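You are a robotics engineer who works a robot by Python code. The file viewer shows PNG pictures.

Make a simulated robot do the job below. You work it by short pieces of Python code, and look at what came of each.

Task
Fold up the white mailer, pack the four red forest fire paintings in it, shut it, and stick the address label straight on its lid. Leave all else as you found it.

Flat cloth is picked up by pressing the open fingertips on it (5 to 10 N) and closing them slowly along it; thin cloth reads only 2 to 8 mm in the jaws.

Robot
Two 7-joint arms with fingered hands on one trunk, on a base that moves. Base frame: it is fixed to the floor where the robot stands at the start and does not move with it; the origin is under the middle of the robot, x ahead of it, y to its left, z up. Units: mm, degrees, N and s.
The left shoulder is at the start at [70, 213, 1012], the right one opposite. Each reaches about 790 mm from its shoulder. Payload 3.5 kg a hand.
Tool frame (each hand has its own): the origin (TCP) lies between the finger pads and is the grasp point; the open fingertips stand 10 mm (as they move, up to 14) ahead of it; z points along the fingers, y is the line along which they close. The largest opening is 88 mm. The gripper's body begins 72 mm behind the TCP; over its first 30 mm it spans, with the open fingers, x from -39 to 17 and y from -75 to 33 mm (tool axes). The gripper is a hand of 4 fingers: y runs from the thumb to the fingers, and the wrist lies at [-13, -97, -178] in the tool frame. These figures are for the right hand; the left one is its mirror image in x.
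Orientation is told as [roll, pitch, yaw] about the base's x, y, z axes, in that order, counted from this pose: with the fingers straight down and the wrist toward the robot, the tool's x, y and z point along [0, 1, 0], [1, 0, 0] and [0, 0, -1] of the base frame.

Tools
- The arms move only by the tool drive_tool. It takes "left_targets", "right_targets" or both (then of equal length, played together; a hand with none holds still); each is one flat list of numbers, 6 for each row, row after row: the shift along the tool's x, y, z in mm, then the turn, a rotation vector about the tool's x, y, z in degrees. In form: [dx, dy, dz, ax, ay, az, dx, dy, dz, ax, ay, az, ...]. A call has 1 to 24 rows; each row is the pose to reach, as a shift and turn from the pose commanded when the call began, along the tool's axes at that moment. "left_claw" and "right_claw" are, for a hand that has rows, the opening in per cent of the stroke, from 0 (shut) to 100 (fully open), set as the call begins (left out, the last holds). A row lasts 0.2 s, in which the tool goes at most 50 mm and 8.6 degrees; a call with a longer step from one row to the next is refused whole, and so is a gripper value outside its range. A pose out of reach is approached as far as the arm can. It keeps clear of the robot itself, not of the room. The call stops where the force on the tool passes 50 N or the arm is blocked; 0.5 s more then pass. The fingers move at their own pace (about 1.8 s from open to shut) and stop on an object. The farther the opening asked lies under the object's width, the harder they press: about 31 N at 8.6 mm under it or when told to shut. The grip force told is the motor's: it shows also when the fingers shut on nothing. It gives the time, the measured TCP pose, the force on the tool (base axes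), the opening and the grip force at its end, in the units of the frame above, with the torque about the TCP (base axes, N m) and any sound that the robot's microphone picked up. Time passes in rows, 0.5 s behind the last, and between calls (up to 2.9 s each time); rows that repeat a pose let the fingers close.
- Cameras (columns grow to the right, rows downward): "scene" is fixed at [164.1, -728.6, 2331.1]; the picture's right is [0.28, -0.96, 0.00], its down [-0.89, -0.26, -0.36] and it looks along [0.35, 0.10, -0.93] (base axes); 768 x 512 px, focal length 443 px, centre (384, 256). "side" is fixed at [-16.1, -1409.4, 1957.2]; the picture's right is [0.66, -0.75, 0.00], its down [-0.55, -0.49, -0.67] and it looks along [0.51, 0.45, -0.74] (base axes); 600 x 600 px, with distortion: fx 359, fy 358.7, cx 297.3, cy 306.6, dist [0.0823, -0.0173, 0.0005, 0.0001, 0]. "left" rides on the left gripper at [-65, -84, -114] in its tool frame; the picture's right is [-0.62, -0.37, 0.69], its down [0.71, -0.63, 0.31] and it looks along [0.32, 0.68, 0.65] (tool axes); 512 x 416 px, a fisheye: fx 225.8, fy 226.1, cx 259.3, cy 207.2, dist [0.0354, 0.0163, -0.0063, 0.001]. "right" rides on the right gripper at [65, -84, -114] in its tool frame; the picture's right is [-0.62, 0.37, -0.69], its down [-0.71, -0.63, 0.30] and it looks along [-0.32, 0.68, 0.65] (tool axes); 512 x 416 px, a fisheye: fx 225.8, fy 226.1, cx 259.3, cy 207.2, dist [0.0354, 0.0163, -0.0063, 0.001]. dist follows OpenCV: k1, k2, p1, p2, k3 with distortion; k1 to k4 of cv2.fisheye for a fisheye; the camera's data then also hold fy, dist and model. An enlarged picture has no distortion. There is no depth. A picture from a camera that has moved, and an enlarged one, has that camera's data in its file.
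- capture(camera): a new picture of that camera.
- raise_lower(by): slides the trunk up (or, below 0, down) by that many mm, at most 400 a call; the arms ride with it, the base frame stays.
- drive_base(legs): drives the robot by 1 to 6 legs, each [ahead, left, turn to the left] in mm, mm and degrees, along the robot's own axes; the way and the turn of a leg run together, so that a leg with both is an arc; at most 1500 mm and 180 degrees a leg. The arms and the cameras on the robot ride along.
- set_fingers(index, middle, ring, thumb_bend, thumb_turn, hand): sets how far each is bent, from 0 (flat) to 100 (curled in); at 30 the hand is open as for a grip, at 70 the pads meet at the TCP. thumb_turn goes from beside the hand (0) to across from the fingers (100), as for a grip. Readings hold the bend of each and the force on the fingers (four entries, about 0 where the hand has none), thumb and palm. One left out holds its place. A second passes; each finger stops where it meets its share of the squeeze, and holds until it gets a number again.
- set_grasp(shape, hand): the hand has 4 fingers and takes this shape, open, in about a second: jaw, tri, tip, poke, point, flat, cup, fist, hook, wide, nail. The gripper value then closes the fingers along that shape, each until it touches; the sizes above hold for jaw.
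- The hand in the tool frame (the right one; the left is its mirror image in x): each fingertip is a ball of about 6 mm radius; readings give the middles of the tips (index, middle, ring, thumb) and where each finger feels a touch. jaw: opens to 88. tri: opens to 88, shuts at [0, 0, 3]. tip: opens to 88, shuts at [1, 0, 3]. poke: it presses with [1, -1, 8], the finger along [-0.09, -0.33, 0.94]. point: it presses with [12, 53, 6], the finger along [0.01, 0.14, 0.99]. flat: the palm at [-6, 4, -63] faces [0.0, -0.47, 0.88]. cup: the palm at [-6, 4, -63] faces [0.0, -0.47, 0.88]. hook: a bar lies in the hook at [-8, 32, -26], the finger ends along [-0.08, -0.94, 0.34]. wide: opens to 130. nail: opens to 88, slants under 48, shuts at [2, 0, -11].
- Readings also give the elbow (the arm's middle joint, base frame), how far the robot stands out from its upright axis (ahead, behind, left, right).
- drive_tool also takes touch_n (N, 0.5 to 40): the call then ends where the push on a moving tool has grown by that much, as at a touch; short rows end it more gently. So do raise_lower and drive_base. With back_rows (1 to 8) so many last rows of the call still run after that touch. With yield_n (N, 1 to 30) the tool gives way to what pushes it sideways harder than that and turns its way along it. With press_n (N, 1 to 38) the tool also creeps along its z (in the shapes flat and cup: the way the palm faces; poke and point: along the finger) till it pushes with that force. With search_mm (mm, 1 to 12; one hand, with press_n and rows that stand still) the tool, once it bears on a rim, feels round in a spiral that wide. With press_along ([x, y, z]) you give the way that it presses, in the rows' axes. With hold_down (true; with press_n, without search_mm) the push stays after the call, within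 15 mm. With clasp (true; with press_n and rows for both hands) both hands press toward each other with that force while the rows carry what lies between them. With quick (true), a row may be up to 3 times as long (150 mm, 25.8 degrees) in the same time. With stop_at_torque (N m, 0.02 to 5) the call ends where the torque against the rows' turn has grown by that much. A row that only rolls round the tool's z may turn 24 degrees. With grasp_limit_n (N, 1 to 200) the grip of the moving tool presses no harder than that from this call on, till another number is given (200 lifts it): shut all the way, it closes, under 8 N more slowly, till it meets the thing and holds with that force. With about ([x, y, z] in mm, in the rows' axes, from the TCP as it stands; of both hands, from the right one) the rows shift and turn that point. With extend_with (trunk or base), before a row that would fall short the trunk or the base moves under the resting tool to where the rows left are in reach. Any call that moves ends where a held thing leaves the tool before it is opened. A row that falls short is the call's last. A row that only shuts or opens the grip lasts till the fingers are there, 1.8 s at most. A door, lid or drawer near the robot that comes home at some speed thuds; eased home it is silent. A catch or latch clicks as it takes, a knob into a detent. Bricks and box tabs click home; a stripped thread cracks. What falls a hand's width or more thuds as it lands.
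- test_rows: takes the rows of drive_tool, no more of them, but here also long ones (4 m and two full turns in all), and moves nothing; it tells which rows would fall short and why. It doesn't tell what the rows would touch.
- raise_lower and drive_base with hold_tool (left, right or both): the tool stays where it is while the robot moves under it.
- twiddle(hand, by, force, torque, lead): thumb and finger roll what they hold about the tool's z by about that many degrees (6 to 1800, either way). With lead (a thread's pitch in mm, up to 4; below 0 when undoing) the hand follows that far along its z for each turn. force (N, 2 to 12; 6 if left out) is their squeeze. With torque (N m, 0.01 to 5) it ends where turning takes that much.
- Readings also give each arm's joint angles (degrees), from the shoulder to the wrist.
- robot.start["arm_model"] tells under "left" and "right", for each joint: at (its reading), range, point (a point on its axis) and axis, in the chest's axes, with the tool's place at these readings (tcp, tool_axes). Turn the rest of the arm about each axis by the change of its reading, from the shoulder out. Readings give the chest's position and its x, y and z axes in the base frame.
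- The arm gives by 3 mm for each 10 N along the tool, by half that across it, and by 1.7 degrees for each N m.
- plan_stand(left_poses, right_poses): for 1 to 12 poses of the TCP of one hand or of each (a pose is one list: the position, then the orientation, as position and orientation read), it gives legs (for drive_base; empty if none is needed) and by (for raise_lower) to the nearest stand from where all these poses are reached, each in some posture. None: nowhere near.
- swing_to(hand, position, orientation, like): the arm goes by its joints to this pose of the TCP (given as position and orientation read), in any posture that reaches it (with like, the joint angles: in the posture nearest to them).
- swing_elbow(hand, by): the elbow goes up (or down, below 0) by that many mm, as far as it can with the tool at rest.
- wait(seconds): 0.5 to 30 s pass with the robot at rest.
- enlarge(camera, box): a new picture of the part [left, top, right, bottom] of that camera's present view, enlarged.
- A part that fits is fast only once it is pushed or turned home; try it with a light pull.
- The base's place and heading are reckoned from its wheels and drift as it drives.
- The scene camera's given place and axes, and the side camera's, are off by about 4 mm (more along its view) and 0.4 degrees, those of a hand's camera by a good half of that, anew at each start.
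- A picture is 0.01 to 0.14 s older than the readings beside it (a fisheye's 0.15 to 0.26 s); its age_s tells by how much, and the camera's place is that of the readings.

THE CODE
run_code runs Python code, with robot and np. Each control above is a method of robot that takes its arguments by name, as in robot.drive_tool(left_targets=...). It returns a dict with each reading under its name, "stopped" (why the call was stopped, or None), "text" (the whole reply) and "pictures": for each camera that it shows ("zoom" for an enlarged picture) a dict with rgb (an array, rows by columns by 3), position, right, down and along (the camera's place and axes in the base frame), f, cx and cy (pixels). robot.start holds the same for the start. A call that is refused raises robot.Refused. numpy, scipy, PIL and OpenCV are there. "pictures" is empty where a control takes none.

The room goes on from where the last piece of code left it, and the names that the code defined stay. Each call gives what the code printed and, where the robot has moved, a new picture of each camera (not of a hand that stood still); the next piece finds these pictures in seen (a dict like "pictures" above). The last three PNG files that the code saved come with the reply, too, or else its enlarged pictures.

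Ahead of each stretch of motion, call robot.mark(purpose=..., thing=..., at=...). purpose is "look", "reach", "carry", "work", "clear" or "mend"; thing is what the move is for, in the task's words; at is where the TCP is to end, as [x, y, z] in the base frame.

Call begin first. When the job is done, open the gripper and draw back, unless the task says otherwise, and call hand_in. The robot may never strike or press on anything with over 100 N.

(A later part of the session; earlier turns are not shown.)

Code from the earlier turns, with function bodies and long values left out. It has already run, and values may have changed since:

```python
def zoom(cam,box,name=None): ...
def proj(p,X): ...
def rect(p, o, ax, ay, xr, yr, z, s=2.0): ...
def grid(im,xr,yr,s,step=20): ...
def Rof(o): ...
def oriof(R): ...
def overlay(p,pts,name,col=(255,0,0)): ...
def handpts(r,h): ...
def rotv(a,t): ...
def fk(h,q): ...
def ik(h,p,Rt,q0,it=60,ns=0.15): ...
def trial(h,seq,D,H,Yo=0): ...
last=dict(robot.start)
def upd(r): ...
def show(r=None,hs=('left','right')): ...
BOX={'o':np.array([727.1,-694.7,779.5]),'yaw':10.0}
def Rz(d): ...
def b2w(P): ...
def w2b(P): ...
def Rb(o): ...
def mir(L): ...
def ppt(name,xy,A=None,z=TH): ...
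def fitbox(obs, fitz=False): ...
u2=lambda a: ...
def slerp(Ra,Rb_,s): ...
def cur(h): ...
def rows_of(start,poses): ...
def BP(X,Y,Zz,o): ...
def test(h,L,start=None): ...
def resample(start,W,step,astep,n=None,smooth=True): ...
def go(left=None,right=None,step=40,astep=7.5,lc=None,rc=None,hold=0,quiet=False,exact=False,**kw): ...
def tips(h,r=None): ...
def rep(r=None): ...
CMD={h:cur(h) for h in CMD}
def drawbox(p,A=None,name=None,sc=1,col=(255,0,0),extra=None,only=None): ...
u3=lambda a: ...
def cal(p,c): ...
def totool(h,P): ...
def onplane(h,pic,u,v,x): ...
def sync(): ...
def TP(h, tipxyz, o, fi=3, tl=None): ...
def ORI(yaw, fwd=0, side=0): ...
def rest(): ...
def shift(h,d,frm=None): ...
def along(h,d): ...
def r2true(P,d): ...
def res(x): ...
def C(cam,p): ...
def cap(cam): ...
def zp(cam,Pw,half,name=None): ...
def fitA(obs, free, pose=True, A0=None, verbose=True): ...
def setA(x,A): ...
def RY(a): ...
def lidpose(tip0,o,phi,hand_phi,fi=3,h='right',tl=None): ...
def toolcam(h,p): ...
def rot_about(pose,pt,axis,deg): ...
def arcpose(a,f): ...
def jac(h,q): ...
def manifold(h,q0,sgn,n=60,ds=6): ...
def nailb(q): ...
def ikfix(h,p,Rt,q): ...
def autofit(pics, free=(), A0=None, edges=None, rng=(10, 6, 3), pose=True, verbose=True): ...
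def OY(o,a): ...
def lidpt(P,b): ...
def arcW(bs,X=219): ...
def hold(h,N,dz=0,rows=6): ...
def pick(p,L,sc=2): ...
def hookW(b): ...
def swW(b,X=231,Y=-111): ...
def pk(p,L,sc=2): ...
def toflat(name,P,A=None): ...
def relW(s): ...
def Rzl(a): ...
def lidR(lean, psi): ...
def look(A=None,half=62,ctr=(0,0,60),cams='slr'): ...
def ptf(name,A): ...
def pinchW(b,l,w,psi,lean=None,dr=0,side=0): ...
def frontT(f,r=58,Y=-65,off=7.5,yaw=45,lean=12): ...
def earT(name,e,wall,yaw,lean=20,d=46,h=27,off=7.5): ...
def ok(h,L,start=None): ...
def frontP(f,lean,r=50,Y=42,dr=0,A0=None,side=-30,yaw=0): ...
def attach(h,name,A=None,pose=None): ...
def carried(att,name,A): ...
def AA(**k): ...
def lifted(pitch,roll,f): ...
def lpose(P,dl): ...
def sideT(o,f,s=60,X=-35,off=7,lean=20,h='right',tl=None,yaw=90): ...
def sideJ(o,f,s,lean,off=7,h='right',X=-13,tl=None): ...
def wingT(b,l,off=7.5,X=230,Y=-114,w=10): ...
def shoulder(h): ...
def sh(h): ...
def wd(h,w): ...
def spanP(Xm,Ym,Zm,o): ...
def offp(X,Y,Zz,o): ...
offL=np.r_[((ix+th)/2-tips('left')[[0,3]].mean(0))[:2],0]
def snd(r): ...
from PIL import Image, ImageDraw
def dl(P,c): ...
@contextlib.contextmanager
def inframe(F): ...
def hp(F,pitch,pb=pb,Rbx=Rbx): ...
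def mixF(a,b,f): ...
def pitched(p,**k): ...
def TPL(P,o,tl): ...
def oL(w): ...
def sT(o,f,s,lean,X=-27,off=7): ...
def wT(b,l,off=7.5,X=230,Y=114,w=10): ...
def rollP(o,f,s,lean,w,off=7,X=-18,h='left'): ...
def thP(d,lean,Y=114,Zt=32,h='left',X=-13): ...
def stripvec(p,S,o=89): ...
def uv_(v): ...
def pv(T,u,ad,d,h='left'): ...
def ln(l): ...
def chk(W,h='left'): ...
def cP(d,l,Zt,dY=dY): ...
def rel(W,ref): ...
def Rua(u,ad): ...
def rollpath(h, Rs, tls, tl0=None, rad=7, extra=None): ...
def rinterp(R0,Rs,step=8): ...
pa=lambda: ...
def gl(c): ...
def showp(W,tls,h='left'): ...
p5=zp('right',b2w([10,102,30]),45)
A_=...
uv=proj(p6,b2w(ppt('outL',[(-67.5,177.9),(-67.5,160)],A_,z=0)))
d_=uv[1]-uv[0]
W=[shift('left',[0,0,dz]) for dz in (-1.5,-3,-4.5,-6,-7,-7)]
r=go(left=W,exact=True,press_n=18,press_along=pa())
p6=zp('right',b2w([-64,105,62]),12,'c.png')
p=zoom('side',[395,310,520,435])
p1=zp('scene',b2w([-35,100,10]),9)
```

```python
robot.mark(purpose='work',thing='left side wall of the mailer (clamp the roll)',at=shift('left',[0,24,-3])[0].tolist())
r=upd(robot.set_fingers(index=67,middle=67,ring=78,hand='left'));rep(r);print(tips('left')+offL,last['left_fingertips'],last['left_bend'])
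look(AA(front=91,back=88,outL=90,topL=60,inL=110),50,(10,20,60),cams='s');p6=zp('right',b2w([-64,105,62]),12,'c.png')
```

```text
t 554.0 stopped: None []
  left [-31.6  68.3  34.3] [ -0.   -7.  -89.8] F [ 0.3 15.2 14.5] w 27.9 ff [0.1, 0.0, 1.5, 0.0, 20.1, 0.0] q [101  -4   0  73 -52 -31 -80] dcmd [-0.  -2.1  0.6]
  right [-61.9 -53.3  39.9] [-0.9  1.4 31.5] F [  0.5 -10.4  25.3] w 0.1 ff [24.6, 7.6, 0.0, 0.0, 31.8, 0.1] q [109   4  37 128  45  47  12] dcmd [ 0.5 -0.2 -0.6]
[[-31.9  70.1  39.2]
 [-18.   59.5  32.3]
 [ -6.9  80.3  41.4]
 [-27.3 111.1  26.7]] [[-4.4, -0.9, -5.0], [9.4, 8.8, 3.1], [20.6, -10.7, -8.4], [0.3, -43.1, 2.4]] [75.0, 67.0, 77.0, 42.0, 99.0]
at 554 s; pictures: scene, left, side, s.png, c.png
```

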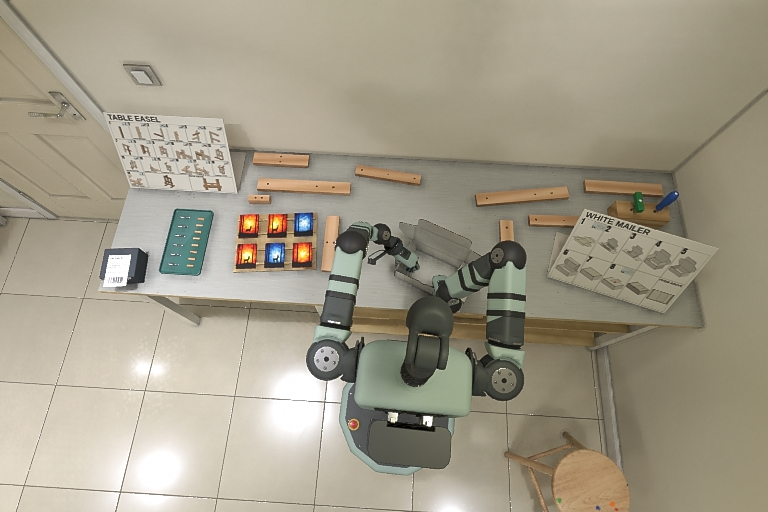

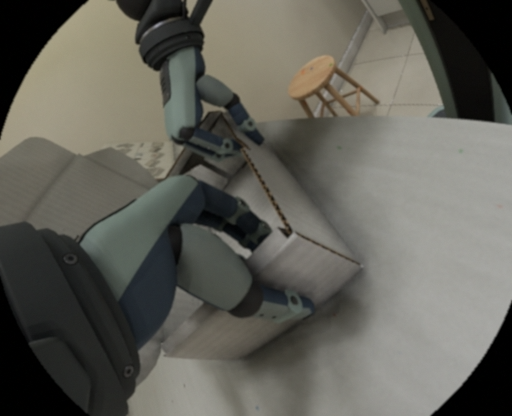

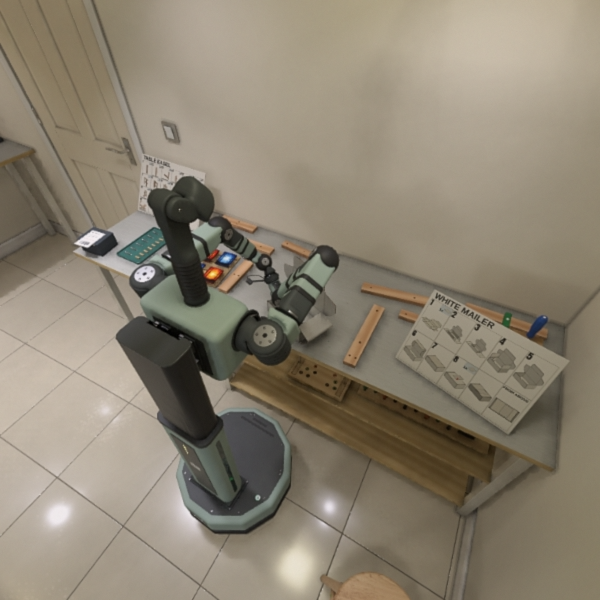

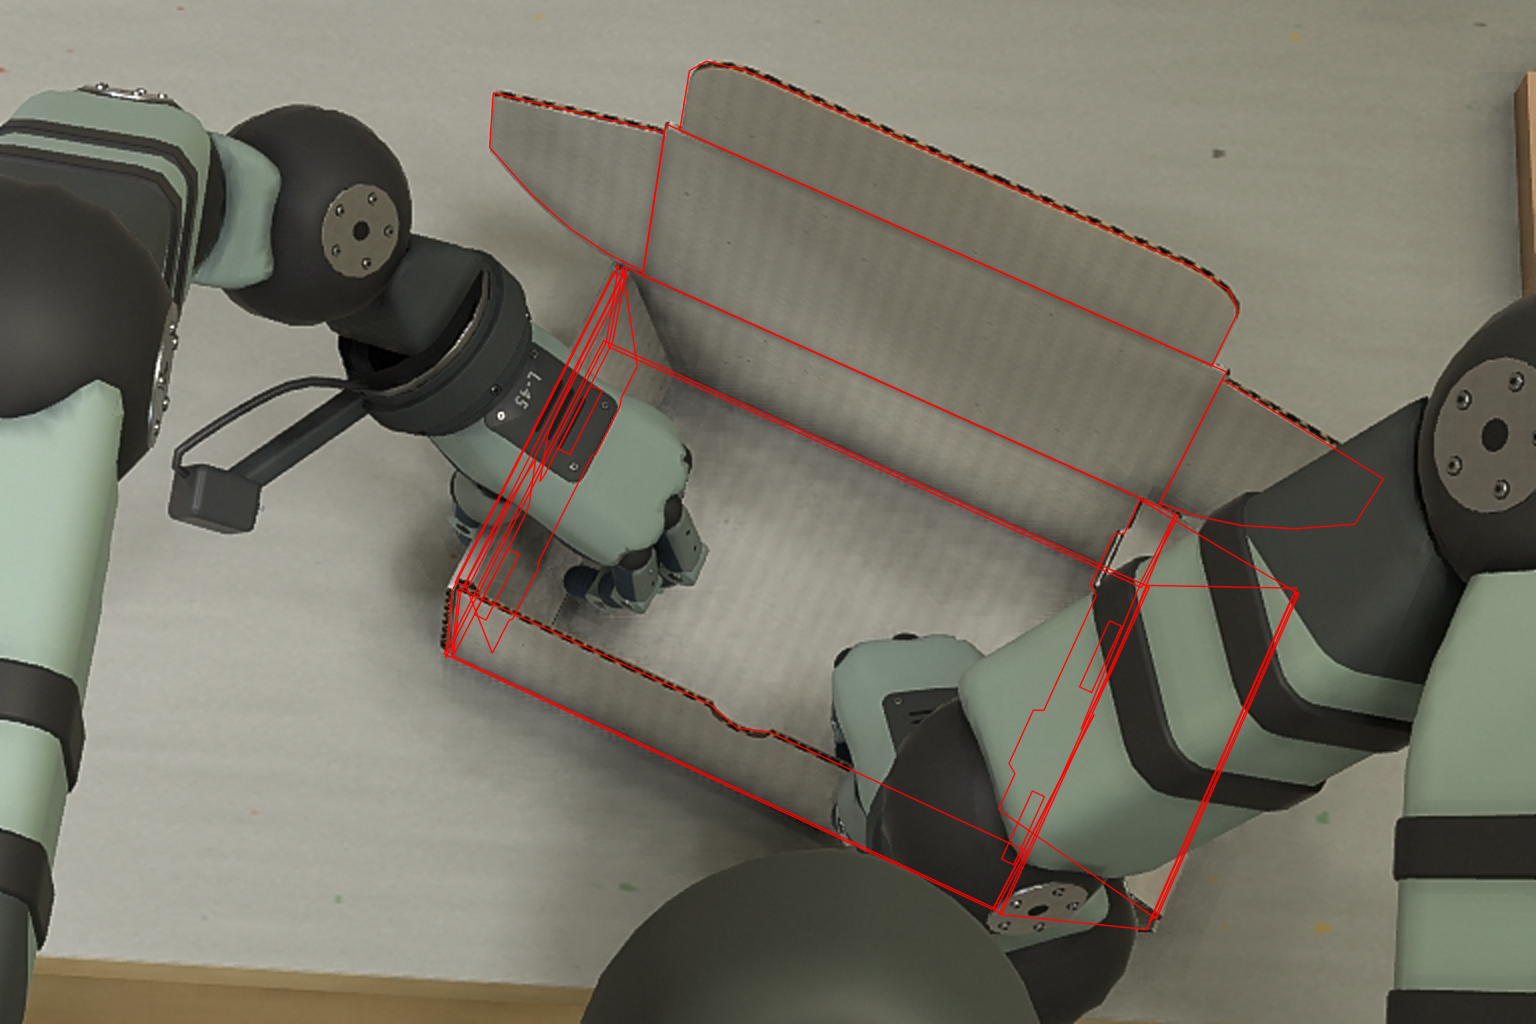

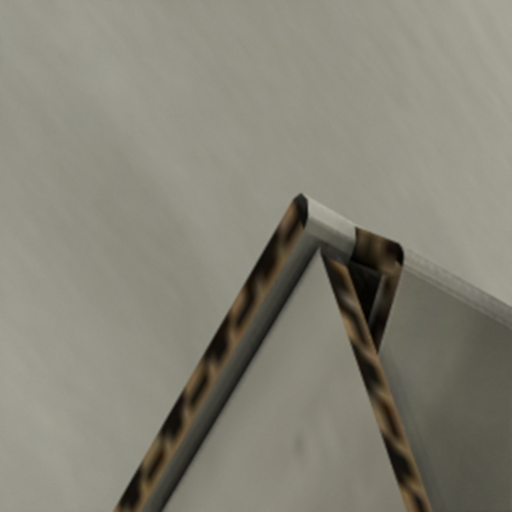

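```python
r=upd(robot.set_fingers(index=72,middle=72,ring=72,hand='left'));rep(r);print(last['left_fingertips'],last['left_bend'])
r=upd(robot.set_fingers(thumb_bend=68,hand='left'));rep(r);print(tips('left')+offL,last['left_fingertips'],last['left_bend'])
look(AA(front=91,back=88,outL=90,topL=55,inL=95),50,(10,20,60),cams='s')
```

```text
t 555.4 stopped: None []
  left [-31.9  67.8  34.4] [ -0.1  -7.4 -89.7] F [-0.3 15.3 12.3] w 32.3 ff [0.1, 0.0, 0.7, 0.1, 19.2, 0.0] q [100  -4   0  73 -52 -31 -80] dcmd [-0.3 -2.6  0.7]
  right [-62.  -53.3  39.9] [-0.9  1.4 31.5] F [  0.9 -10.7  24.5] w 0.1 ff [24.8, 7.5, 0.1, 0.0, 31.6, 0.0] q [109   4  37 128  45  47  12] dcmd [ 0.4 -0.3 -0.6]
[[-5.4, 2.8, 3.0], [8.4, 2.2, 0.0], [22.4, -0.6, 0.9], [-0.6, -44.7, 2.3]] [71.0, 72.0, 72.0, 39.0, 100.0]
t 556.3 stopped: None []
  left [-31.5  70.9  31.8] [ -0.2  -6.8 -89.6] F [-0.3 18.2 10. ] w 28.4 ff [0.0, 0.1, 1.0, 0.1, 18.8, 0.0] q [101  -4   0  73 -51 -31 -80] dcmd [ 0.   0.4 -1.9]
  right [-62.  -53.3  39.7] [-0.9  1.5 31.6] F [  0.6 -10.4  24.3] w 0.1 ff [24.6, 7.4, 0.0, 0.0, 31.7, 0.0] q [109   4  37 128  45  47  12] dcmd [ 0.4 -0.3 -0.8]
[[-32.3  69.3  31. ]
 [-19.   69.   32.1]
 [ -5.7  73.3  32.7]
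 [-26.5 111.1  25.3]] [[-4.9, 1.7, 1.0], [8.4, 2.2, 0.0], [21.7, -1.9, -1.2], [1.2, -40.4, 1.7]] [72.0, 72.0, 72.0, 45.0, 100.0]
at 556 s; pictures: scene, side, s.png
```

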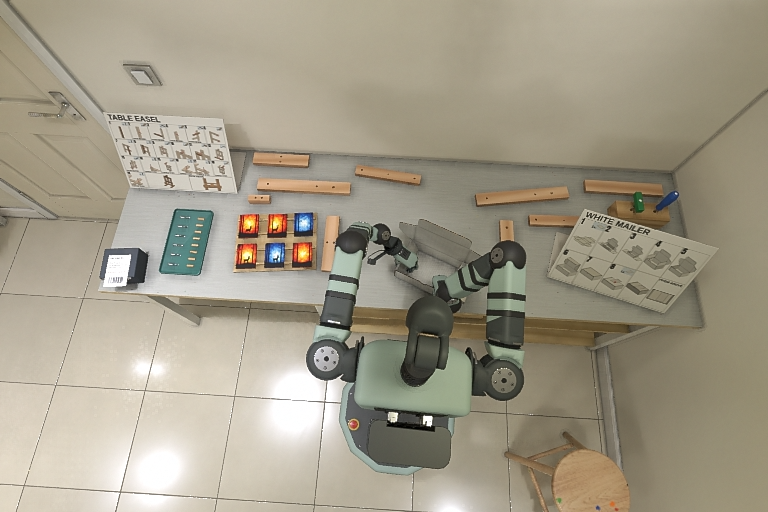

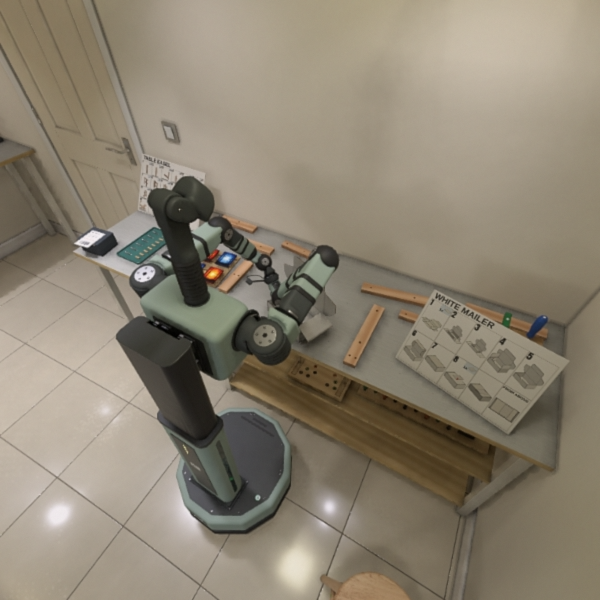

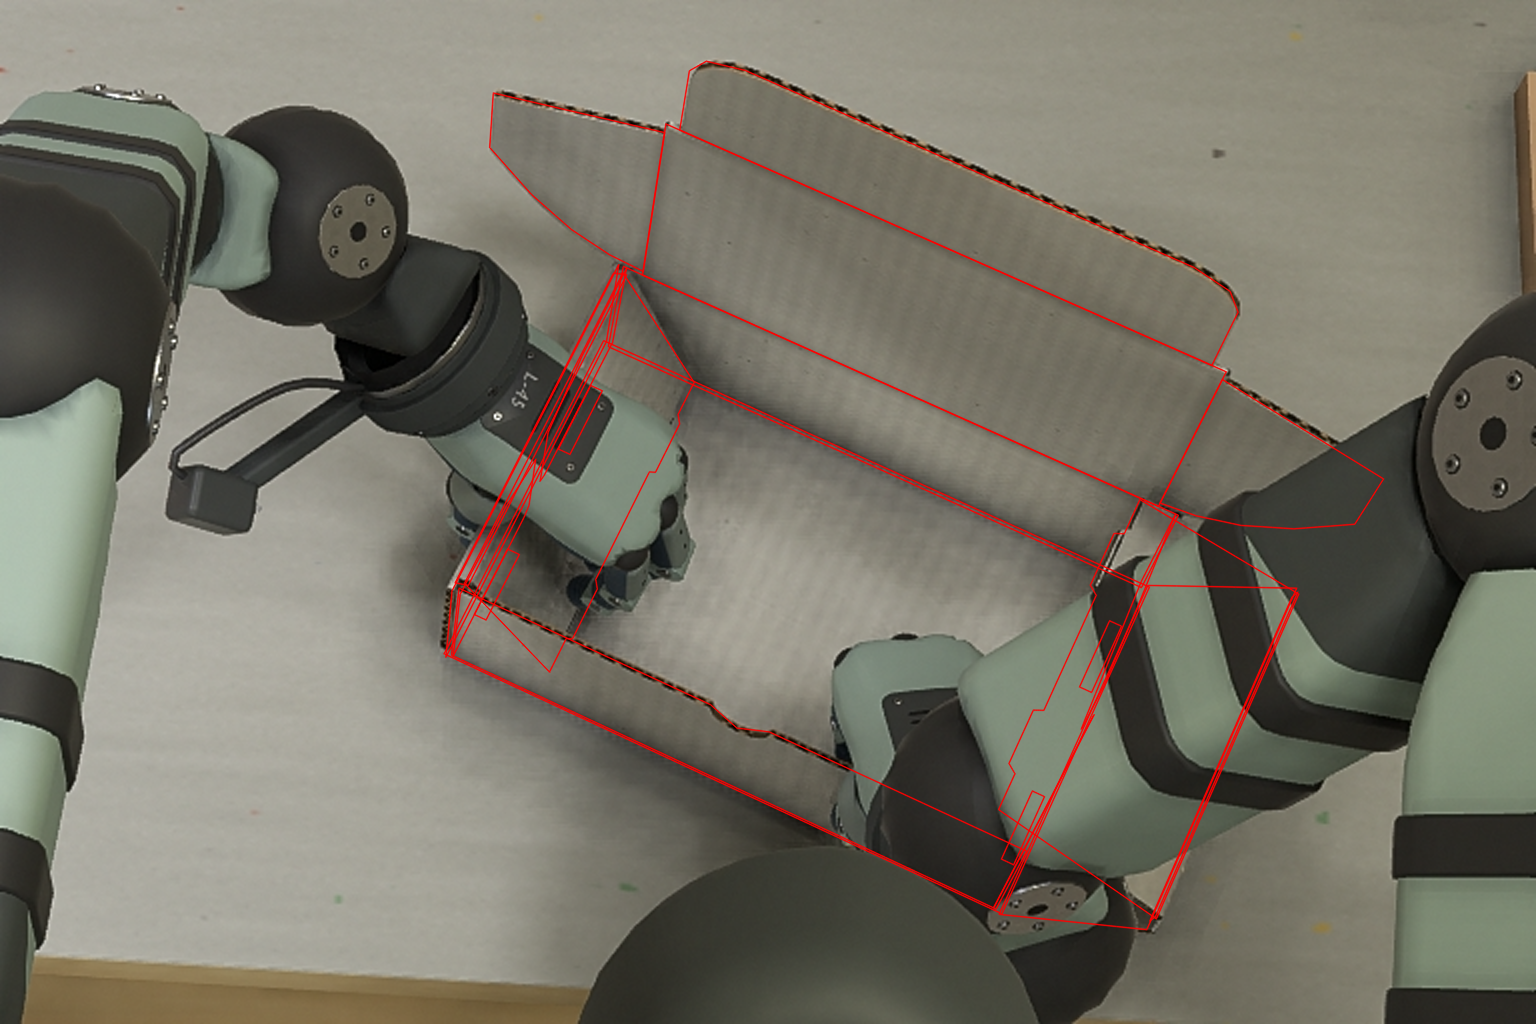

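```python
rest();tl3=np.array(last['left_fingertips'][3])
Ls=(5,2,-1,-3.5,-5,-6,-6,-6,-6,-6,-6,-6)
W4=rollpath('left',[Rua(*ln(l_)) for l_ in Ls],[tl3]*len(Ls),rad=0,extra=[(0,0,0.25*k_) for k_ in range(len(Ls))])
assert ok('left',W4+[shift('left',[0,25,0],W4[-1])])
r=go(left=W4,exact=True,press_n=12,press_along=pa())
print(tips('left')+offL,r.get('left_touch'),last['left_fingertips'],last['left_bend'],snd(r))
look(AA(front=91,back=88,outL=90,topL=60,inL=115),50,(10,20,60),cams='s');p6=zp('right',b2w([-64,105,62]),12,'c.png')
```

```text
t 558.9 stopped: None ["left joints allow a turn about the tool's z of: [100.0, -100.0]"]
  left [-32.6  77.9  25.1] [ -0.2   5.  -90. ] F [-0.1 10.8  5.1] w 21.2 ff [0.1, 0.0, 1.1, 0.1, 13.1, 0.0] q [106 -12  -4  78 -44 -26 -80] dcmd [0. 0. 0.]
  right [-62.  -53.4  39.6] [-0.8  1.5 31.6] F [-0.2 -9.1 24.3] w 0.1 ff [24.3, 7.0, 0.0, 0.1, 31.6, 0.0] q [109   4  37 128  45  47  12] dcmd [-0.9 -1.3  0.4]
[[-33.4  76.6  24. ]
 [-20.1  76.   24.9]
 [ -6.8  80.   26.4]
 [-27.6 111.7  25.7]] [None, None, [21.9, -6.7, 1.3], [-0.6, -32.0, -42.9]] [[-4.9, 1.7, 1.0], [8.4, 2.2, 0.0], [21.7, -1.9, -1.2], [0.9, -33.4, 2.3]] [72.0, 72.0, 72.0, 57.0, 100.0] []
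at 559 s; pictures: scene, left, side, s.png, c.png
```

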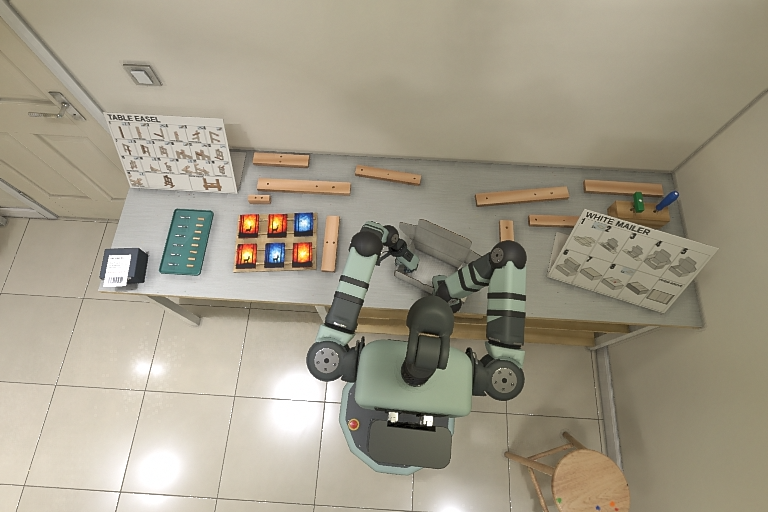

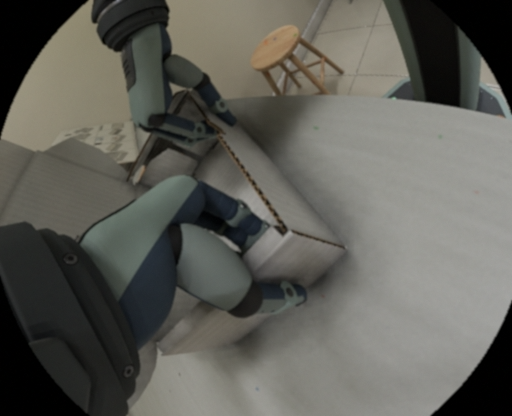

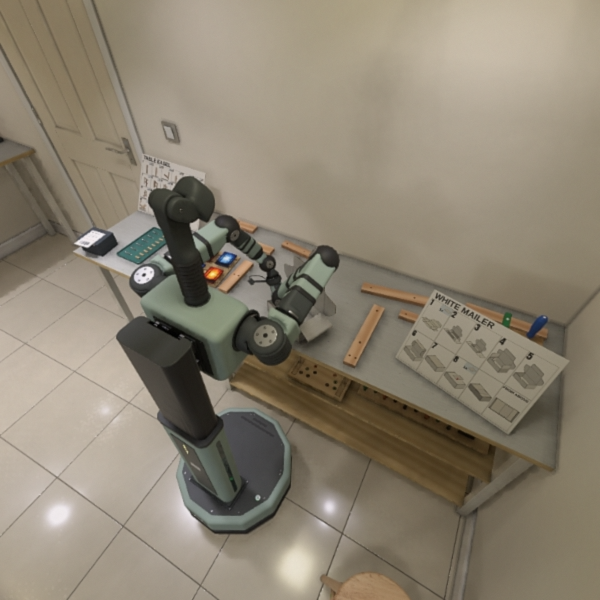

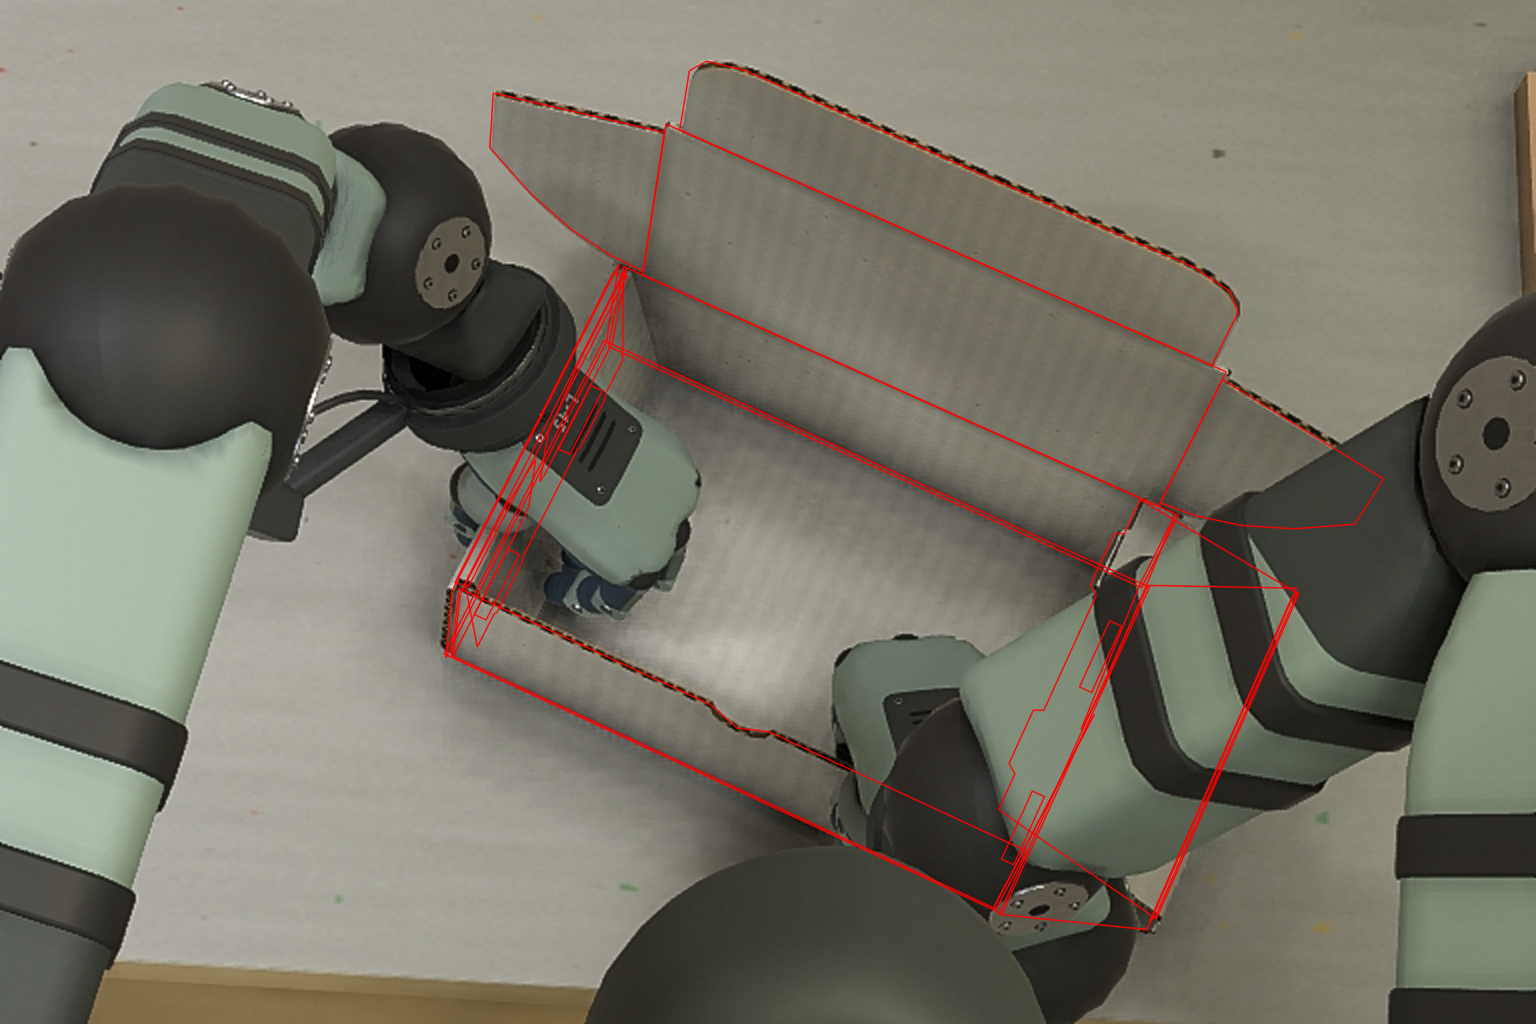

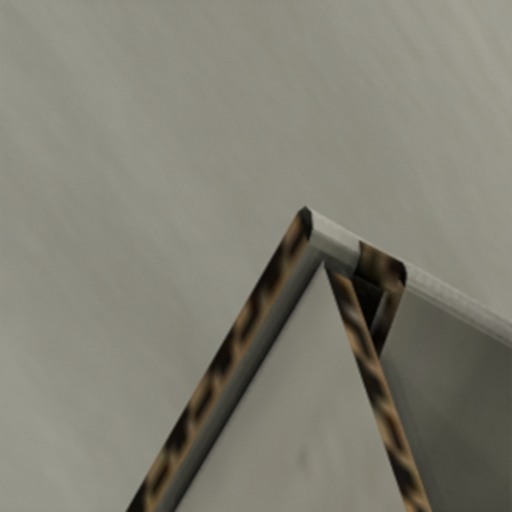

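```python
rest();pc=w2b(CMD['left'][0]+CMD['left'][1]@np.array(last['left_touch'][3]));print(pc+offL)
W=[rot_about(CMD['left'],pc,[1,0,0],a_) for a_ in (2,4,4)]
print([w2b(w[0]) for w in W],oriof(Rz(-BOX['yaw'])@W[-1][1]));assert ok('left',W) and w2b(W[-1][0])[1]>w2b(CMD['left'][0])[1]
r=go(left=W,exact=True,press_n=11,press_along=pa());print(tips('left')+offL,r.get('left_touch'),last['left_bend'])
r=upd(robot.set_fingers(ring=85,hand='left'));rep(r);print(tips('left')+offL,r.get('left_touch'),last['left_fingertips'],last['left_bend'],snd(r))
look(AA(front=91,back=88,outL=90,topL=60,inL=120),50,(10,20,60),cams='s');p6=zp('right',b2w([-64,105,62]),12,'c.png')
```

```text
[-28.6 106.6  71.1]
[array([-32.2,  79.7,  24.6]), array([-32.2,  81.4,  23.7]), array([-32.2,  81.4,  23.7])] [ -0.1   8.9 -90. ]
t 560.0 stopped: None ["left joints allow a turn about the tool's z of: [90.0, -80.0]"]
  left [-32.5  83.   23.5] [ -0.3   9.1 -90.1] F [ 0.5 13.2  2.9] w 16.8 ff [0.0, 0.0, 1.2, 0.0, 15.1, 0.0] q [107 -15  -5  80 -41 -25 -79] dcmd [0. 0. 0.]
  right [-62.  -53.3  39.5] [-0.8  1.5 31.6] F [ -0.1 -10.1  24.2] w 0.1 ff [24.3, 7.0, 0.0, 0.1, 31.7, 0.0] q [109   4  37 128  45  47  12] dcmd [-0.9 -1.   0.4]
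[[-33.3  81.8  22.3]
 [-20.   81.1  23.1]
 [ -7.4  82.4  22.6]
 [-27.  112.3  27. ]] [None, None, [20.1, -2.1, 2.7], [1.1, -24.9, 1.2]] [72.0, 72.0, 71.0, 60.0, 100.0]
t 561.1 stopped: None []
  left [-32.9  82.3  23.6] [ -0.3   9.5 -89.9] F [-1.  14.8  3.8] w 14.8 ff [0.0, 0.1, 1.2, 0.1, 16.6, 0.1] q [107 -15  -5  80 -41 -25 -79] dcmd [-0.4 -0.7  0.1]
  right [-62.  -53.4  39.5] [-0.8  1.5 31.6] F [  0.5 -10.5  25.5] w 0.1 ff [24.3, 7.1, 0.1, 0.1, 31.6, 0.1] q [109   4  37 128  45  47  12] dcmd [-0.9 -1.1  0.4]
[[-34.2  80.9  21.6]
 [-20.3  80.5  23.2]
 [ -7.6  91.8  30.4]
 [-27.3 110.7  26.9]] [None, None, [22.5, -14.3, -4.5], [0.5, -24.1, 1.6]] [[-5.4, 2.0, 1.7], [8.4, 2.2, 0.0], [21.1, -10.2, -5.3], [1.5, -28.2, 1.4]] [72.0, 72.0, 76.0, 60.0, 100.0] []
at 561 s; pictures: scene, left, side, s.png, c.png
```

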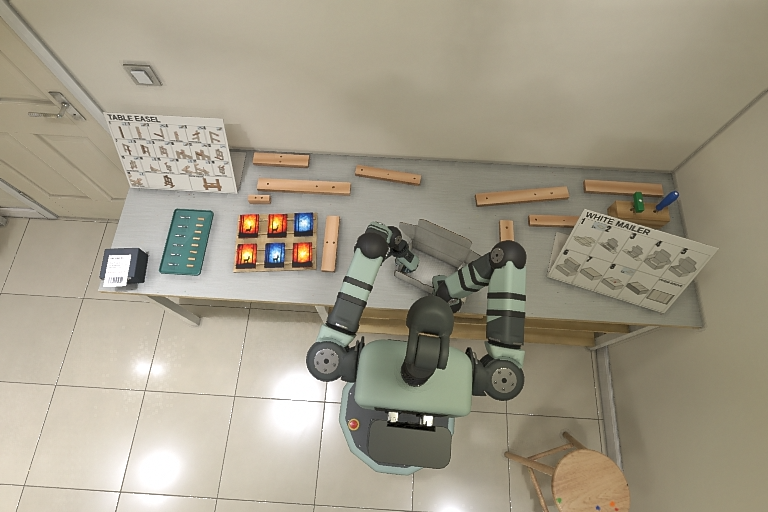

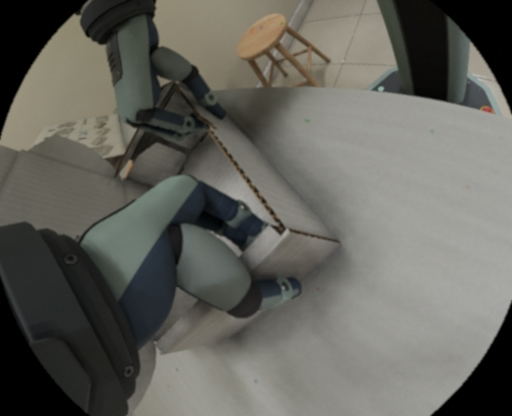

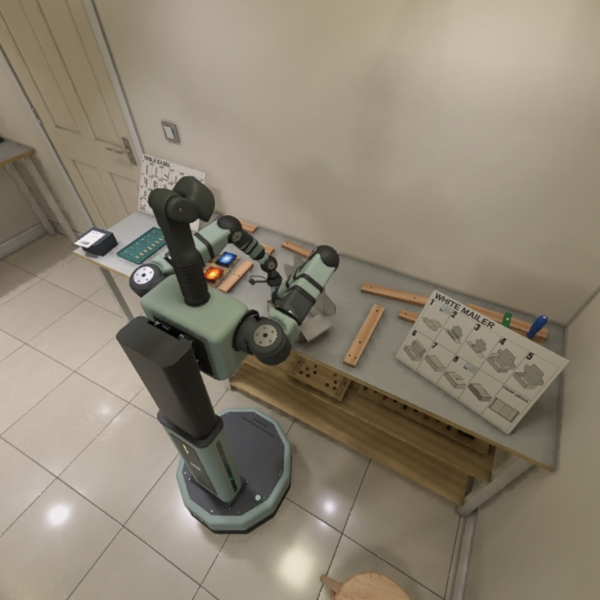

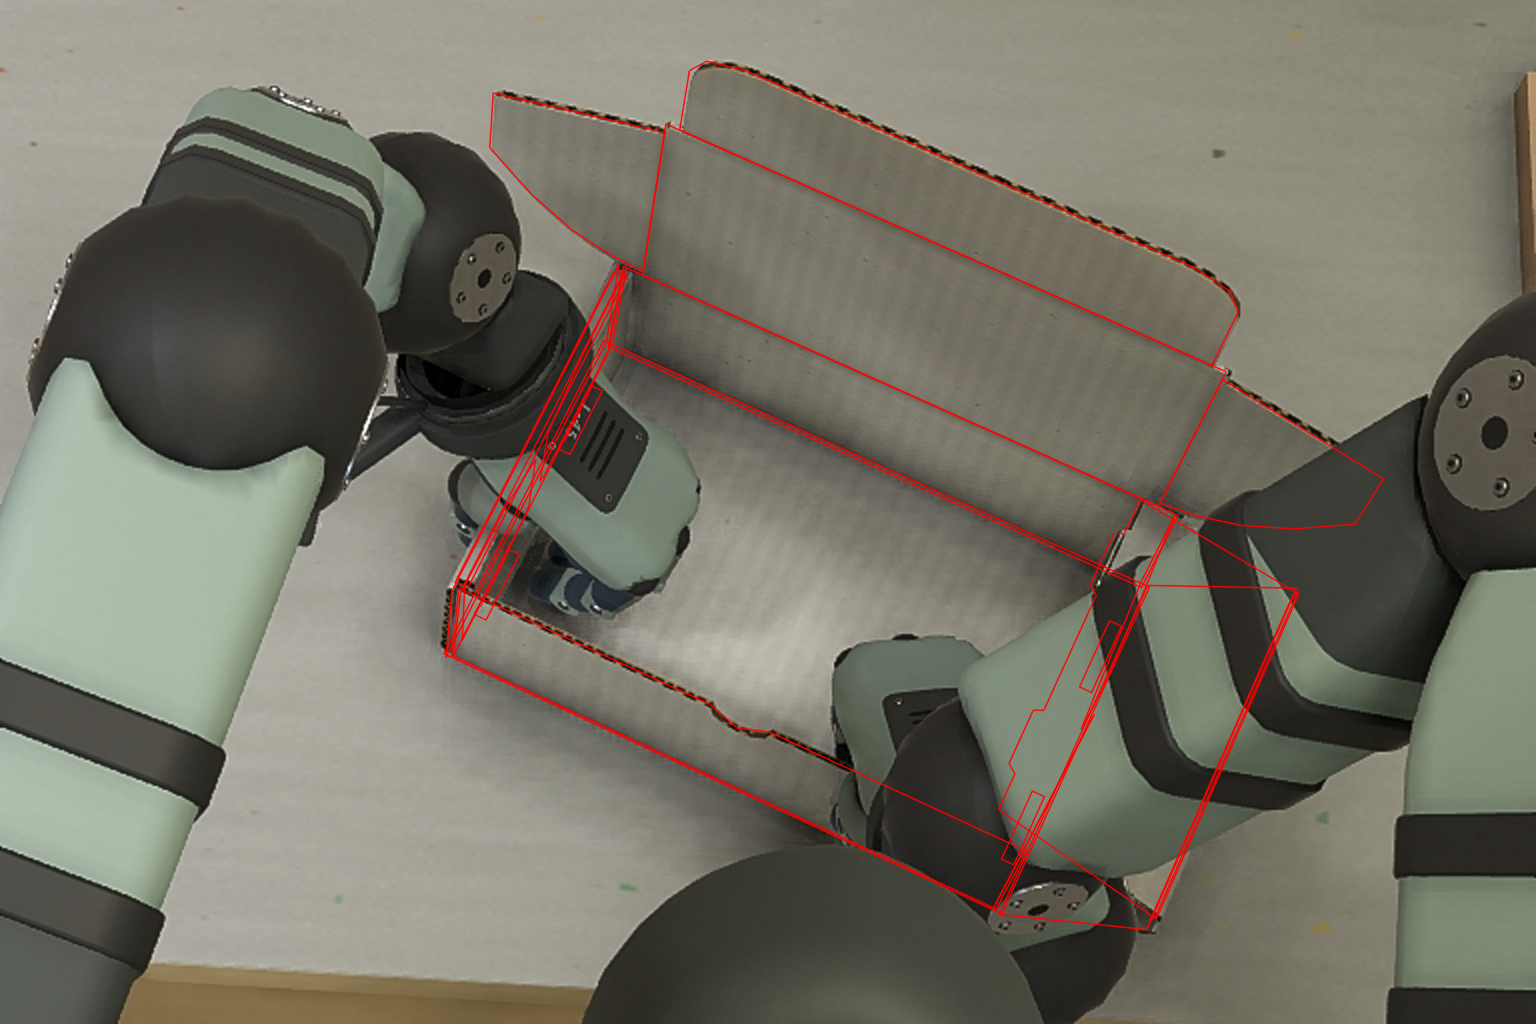

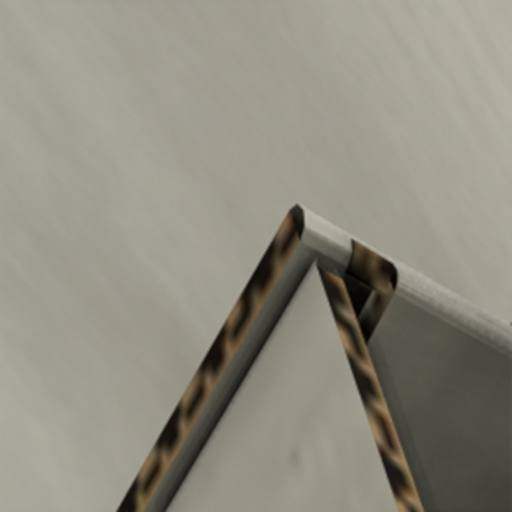

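```python
r=upd(robot.set_fingers(thumb_bend=58,ring=85,hand='left'));rep(r);print(tips('left')+offL,r.get('left_touch'),last['left_fingertips'],last['left_bend'],snd(r))
rest()
W=[shift('left',[0,0,dz],rot_about(CMD['left'],pc,[1,0,0],a_)) for a_,dz in ((1,-0.7),(2.5,-1.5),(2.5,-2),(2.5,-2))]
assert ok('left',W)
r=go(left=W,exact=True,press_n=8,press_along=pa());print(tips('left')+offL,r.get('left_touch'),last['left_fingertips'],last['left_bend'],snd(r),last['left_torque'])
look(AA(front=91,back=88,outL=90,topL=60,inL=120),50,(10,20,60),cams='s');p6=zp('right',b2w([-64,105,62]),12,'c.png')
```

```text
t 562.1 stopped: None []
  left [-31.2  81.3  24.2] [ -0.3   9.2 -90. ] F [ 0.6 12.3  3.2] w 15.6 ff [0.1, 0.0, 1.3, 0.0, 16.1, 0.0] q [107 -15  -5  79 -41 -25 -79] dcmd [ 1.2 -1.7  0.7]
  right [-62.  -53.4  39.5] [-0.8  1.5 31.6] F [ -0.6 -10.   24.6] w 0.1 ff [24.2, 7.1, 0.0, 0.0, 31.8, 0.0] q [109   4  37 128  45  47  12] dcmd [-0.9 -1.1  0.4]
[[-32.5  79.9  22.3]
 [-18.7  79.4  23.8]
 [ -6.   87.4  31.9]
 [-26.6 110.7  27.7]] [None, None, [24.0, -10.2, -2.4], [-0.1, -24.9, 1.2]] [[-5.4, 2.0, 1.7], [8.4, 2.2, 0.0], [21.1, -7.0, -6.8], [0.5, -29.3, 1.2]] [72.0, 72.0, 76.0, 58.0, 100.0] []
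t 563.4 stopped: None ["left joints allow a turn about the tool's z of: [90.0, -70.0]"]
  left [-32.1  85.2  21.6] [ -0.1  12.  -90. ] F [1.6 8.5 6. ] w 13.0 ff [0.1, 0.1, 1.5, 0.0, 13.1, 0.0] q [108 -17  -6  80 -40 -24 -79] dcmd [0. 0. 0.]
  right [-62.1 -53.5  39.5] [-0.7  1.5 31.6] F [-0.3 -8.8 24.1] w 0.1 ff [24.1, 6.8, 0.0, 0.1, 31.7, 0.0] q [109   4  37 128  45  47  12] dcmd [-1.  -1.2  0.6]
[[-33.4  83.9  19.6]
 [-19.6  83.4  21.2]
 [ -6.8  90.9  29.7]
 [-27.9 110.9  25.4]] [None, None, [23.3, -11.5, -3.0], [-0.2, -22.0, 0.8]] [[-5.4, 2.0, 1.7], [8.4, 2.2, 0.0], [21.1, -7.0, -6.8], [0.0, -25.6, 1.6]] [72.0, 72.0, 76.0, 57.0, 100.0] [] [-0.03, 0.04, -0.06]
at 563 s; pictures: scene, side, s.png, c.png
```

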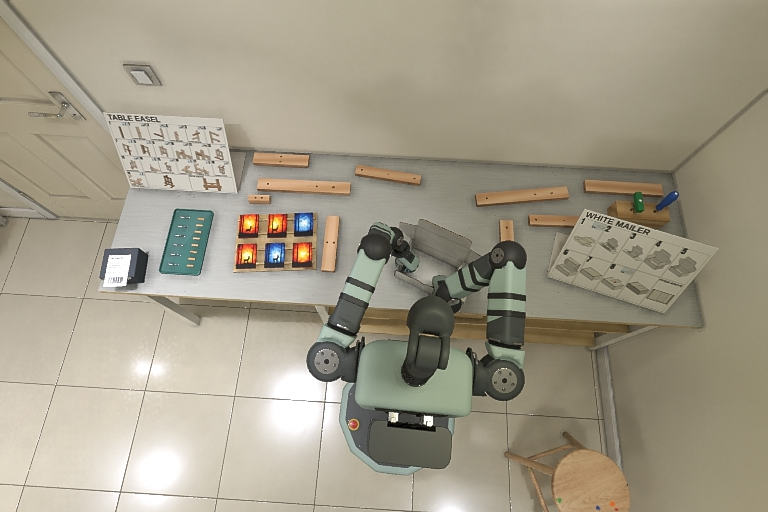

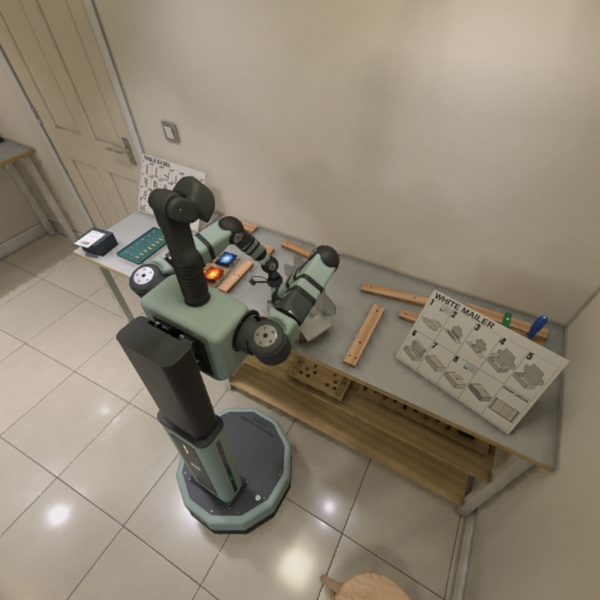

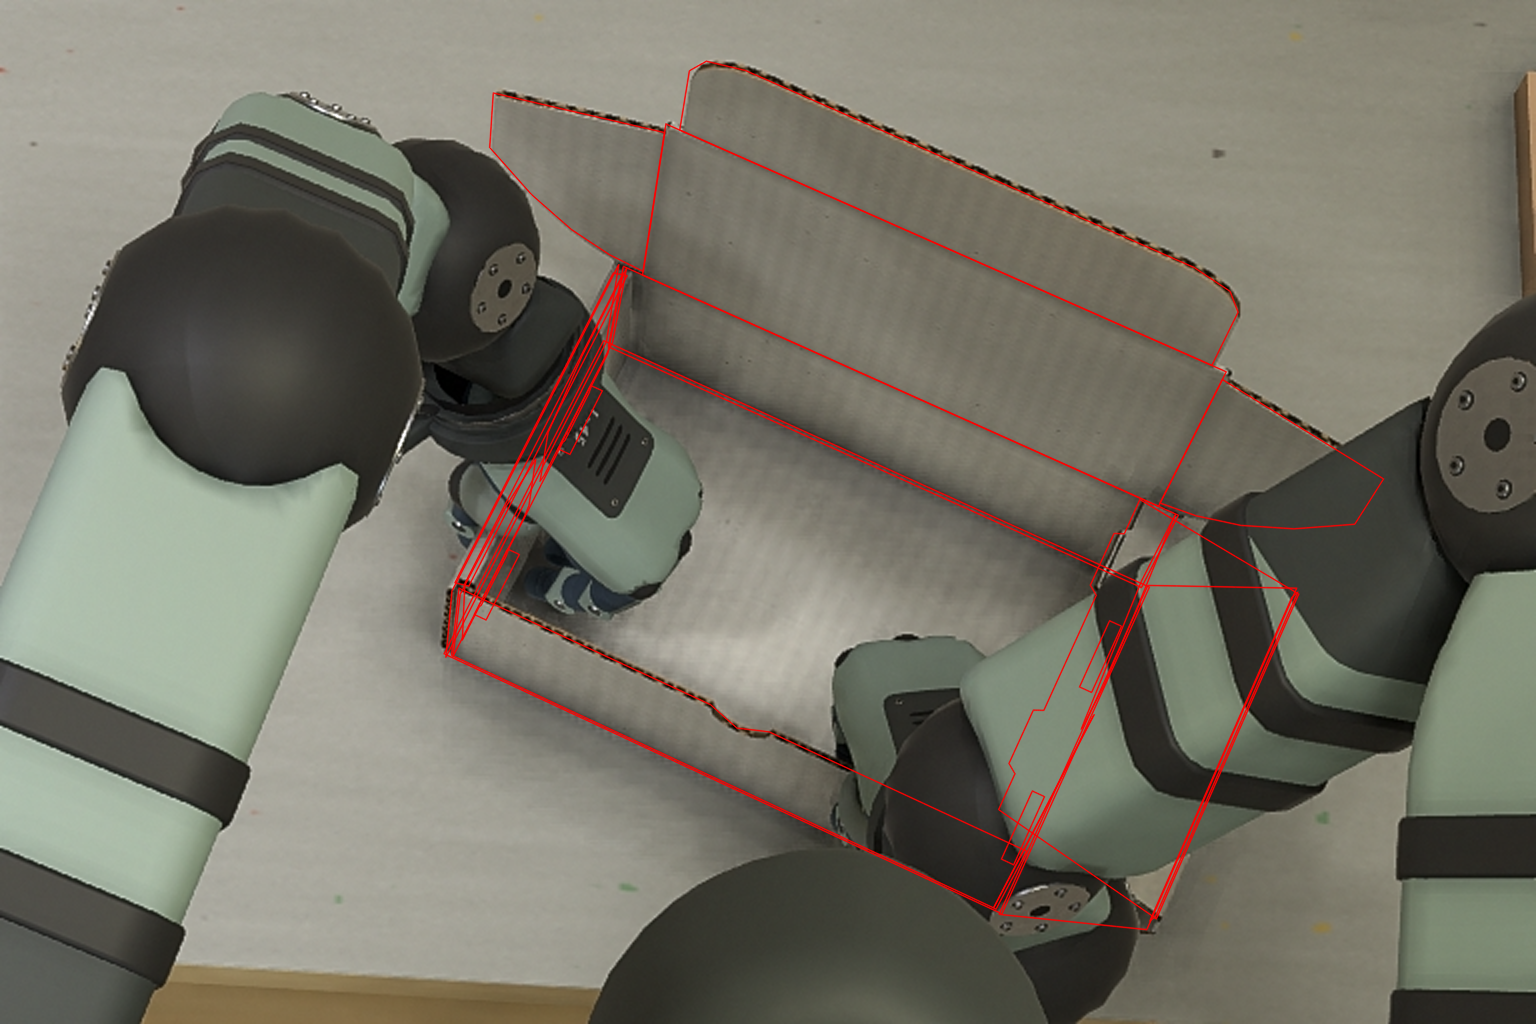

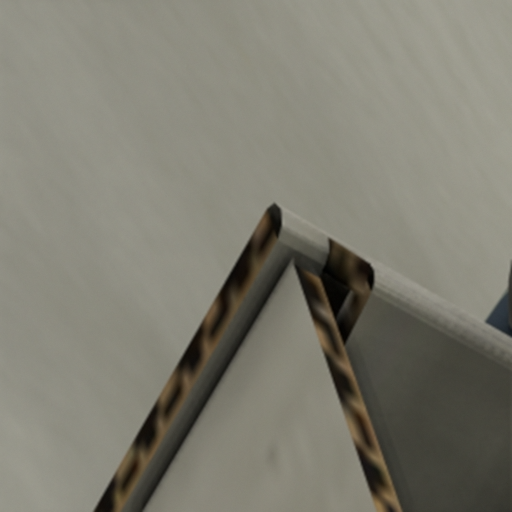

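```python
r=go(left=[CMD['left']]*4,exact=True,press_n=17,press_along=pa());print(tips('left')+offL,r.get('left_touch'),last['left_bend'],last['left_torque'])
r=upd(robot.set_fingers(thumb_bend=49,hand='left'));rep(r);print(tips('left')+offL,r.get('left_touch'),last['left_fingertips'],last['left_bend'],snd(r),last['left_torque'])
look(AA(front=91,back=88,outL=90,topL=60,inL=120),50,(10,20,60),cams='s')
```

```text
t 564.4 stopped: None ["left joints allow a turn about the tool's z of: [90.0, -60.0]"]
  left [-32.2  84.   22.3] [ -0.1  12.2 -89.9] F [ 0.3 18.1  8.2] w 13.4 ff [0.1, 0.0, 1.1, 0.0, 21.3, 0.1] q [108 -17  -6  80 -39 -24 -79] dcmd [0. 0. 0.]
  right [-62.1 -53.4  39.4] [-0.9  1.5 31.5] F [  1.2 -11.2  24.2] w 0.1 ff [24.5, 7.3, 0.1, 0.0, 31.6, 0.1] q [109   4  37 128  45  47  12] dcmd [-1.  -1.1  0.5]
[[-33.4  82.7  20.2]
 [-19.6  82.1  21.8]
 [ -6.9  89.7  30.4]
 [-28.4 110.7  27.5]] [None, None, [23.8, -11.2, -3.2], [-1.4, -31.0, -43.7]] [72.0, 72.0, 76.0, 57.0, 100.0] [-0.3, 0.06, -0.02]
t 565.4 stopped: None []
  left [-31.1  82.9  23. ] [ -0.1  11.3 -90. ] F [ 1.  15.8  9.9] w 16.0 ff [0.0, 0.0, 1.3, 0.1, 19.7, 0.0] q [108 -17  -6  80 -40 -24 -79] dcmd [ 1.  -1.   0.7]
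  right [-62.1 -53.4  39.4] [-0.9  1.5 31.5] F [  0.7 -10.7  23.8] w 0.1 ff [24.3, 7.3, 0.0, 0.0, 31.6, 0.0] q [109   4  37 128  45  47  12] dcmd [-1.  -1.1  0.5]
[[-32.4  81.6  21. ]
 [-18.6  81.1  22.6]
 [ -5.9  88.8  31. ]
 [-27.2 111.8  27.8]] [None, None, [23.5, -10.4, -3.3], [-1.8, -31.9, -44.4]] [[-5.4, 2.0, 1.7], [8.4, 2.2, 0.0], [21.1, -7.0, -6.8], [-0.2, -28.9, 0.9]] [72.0, 72.0, 76.0, 54.0, 99.0] [] [-0.56, 0.14, -0.06]
at 565 s; pictures: scene, left, side, s.png
```

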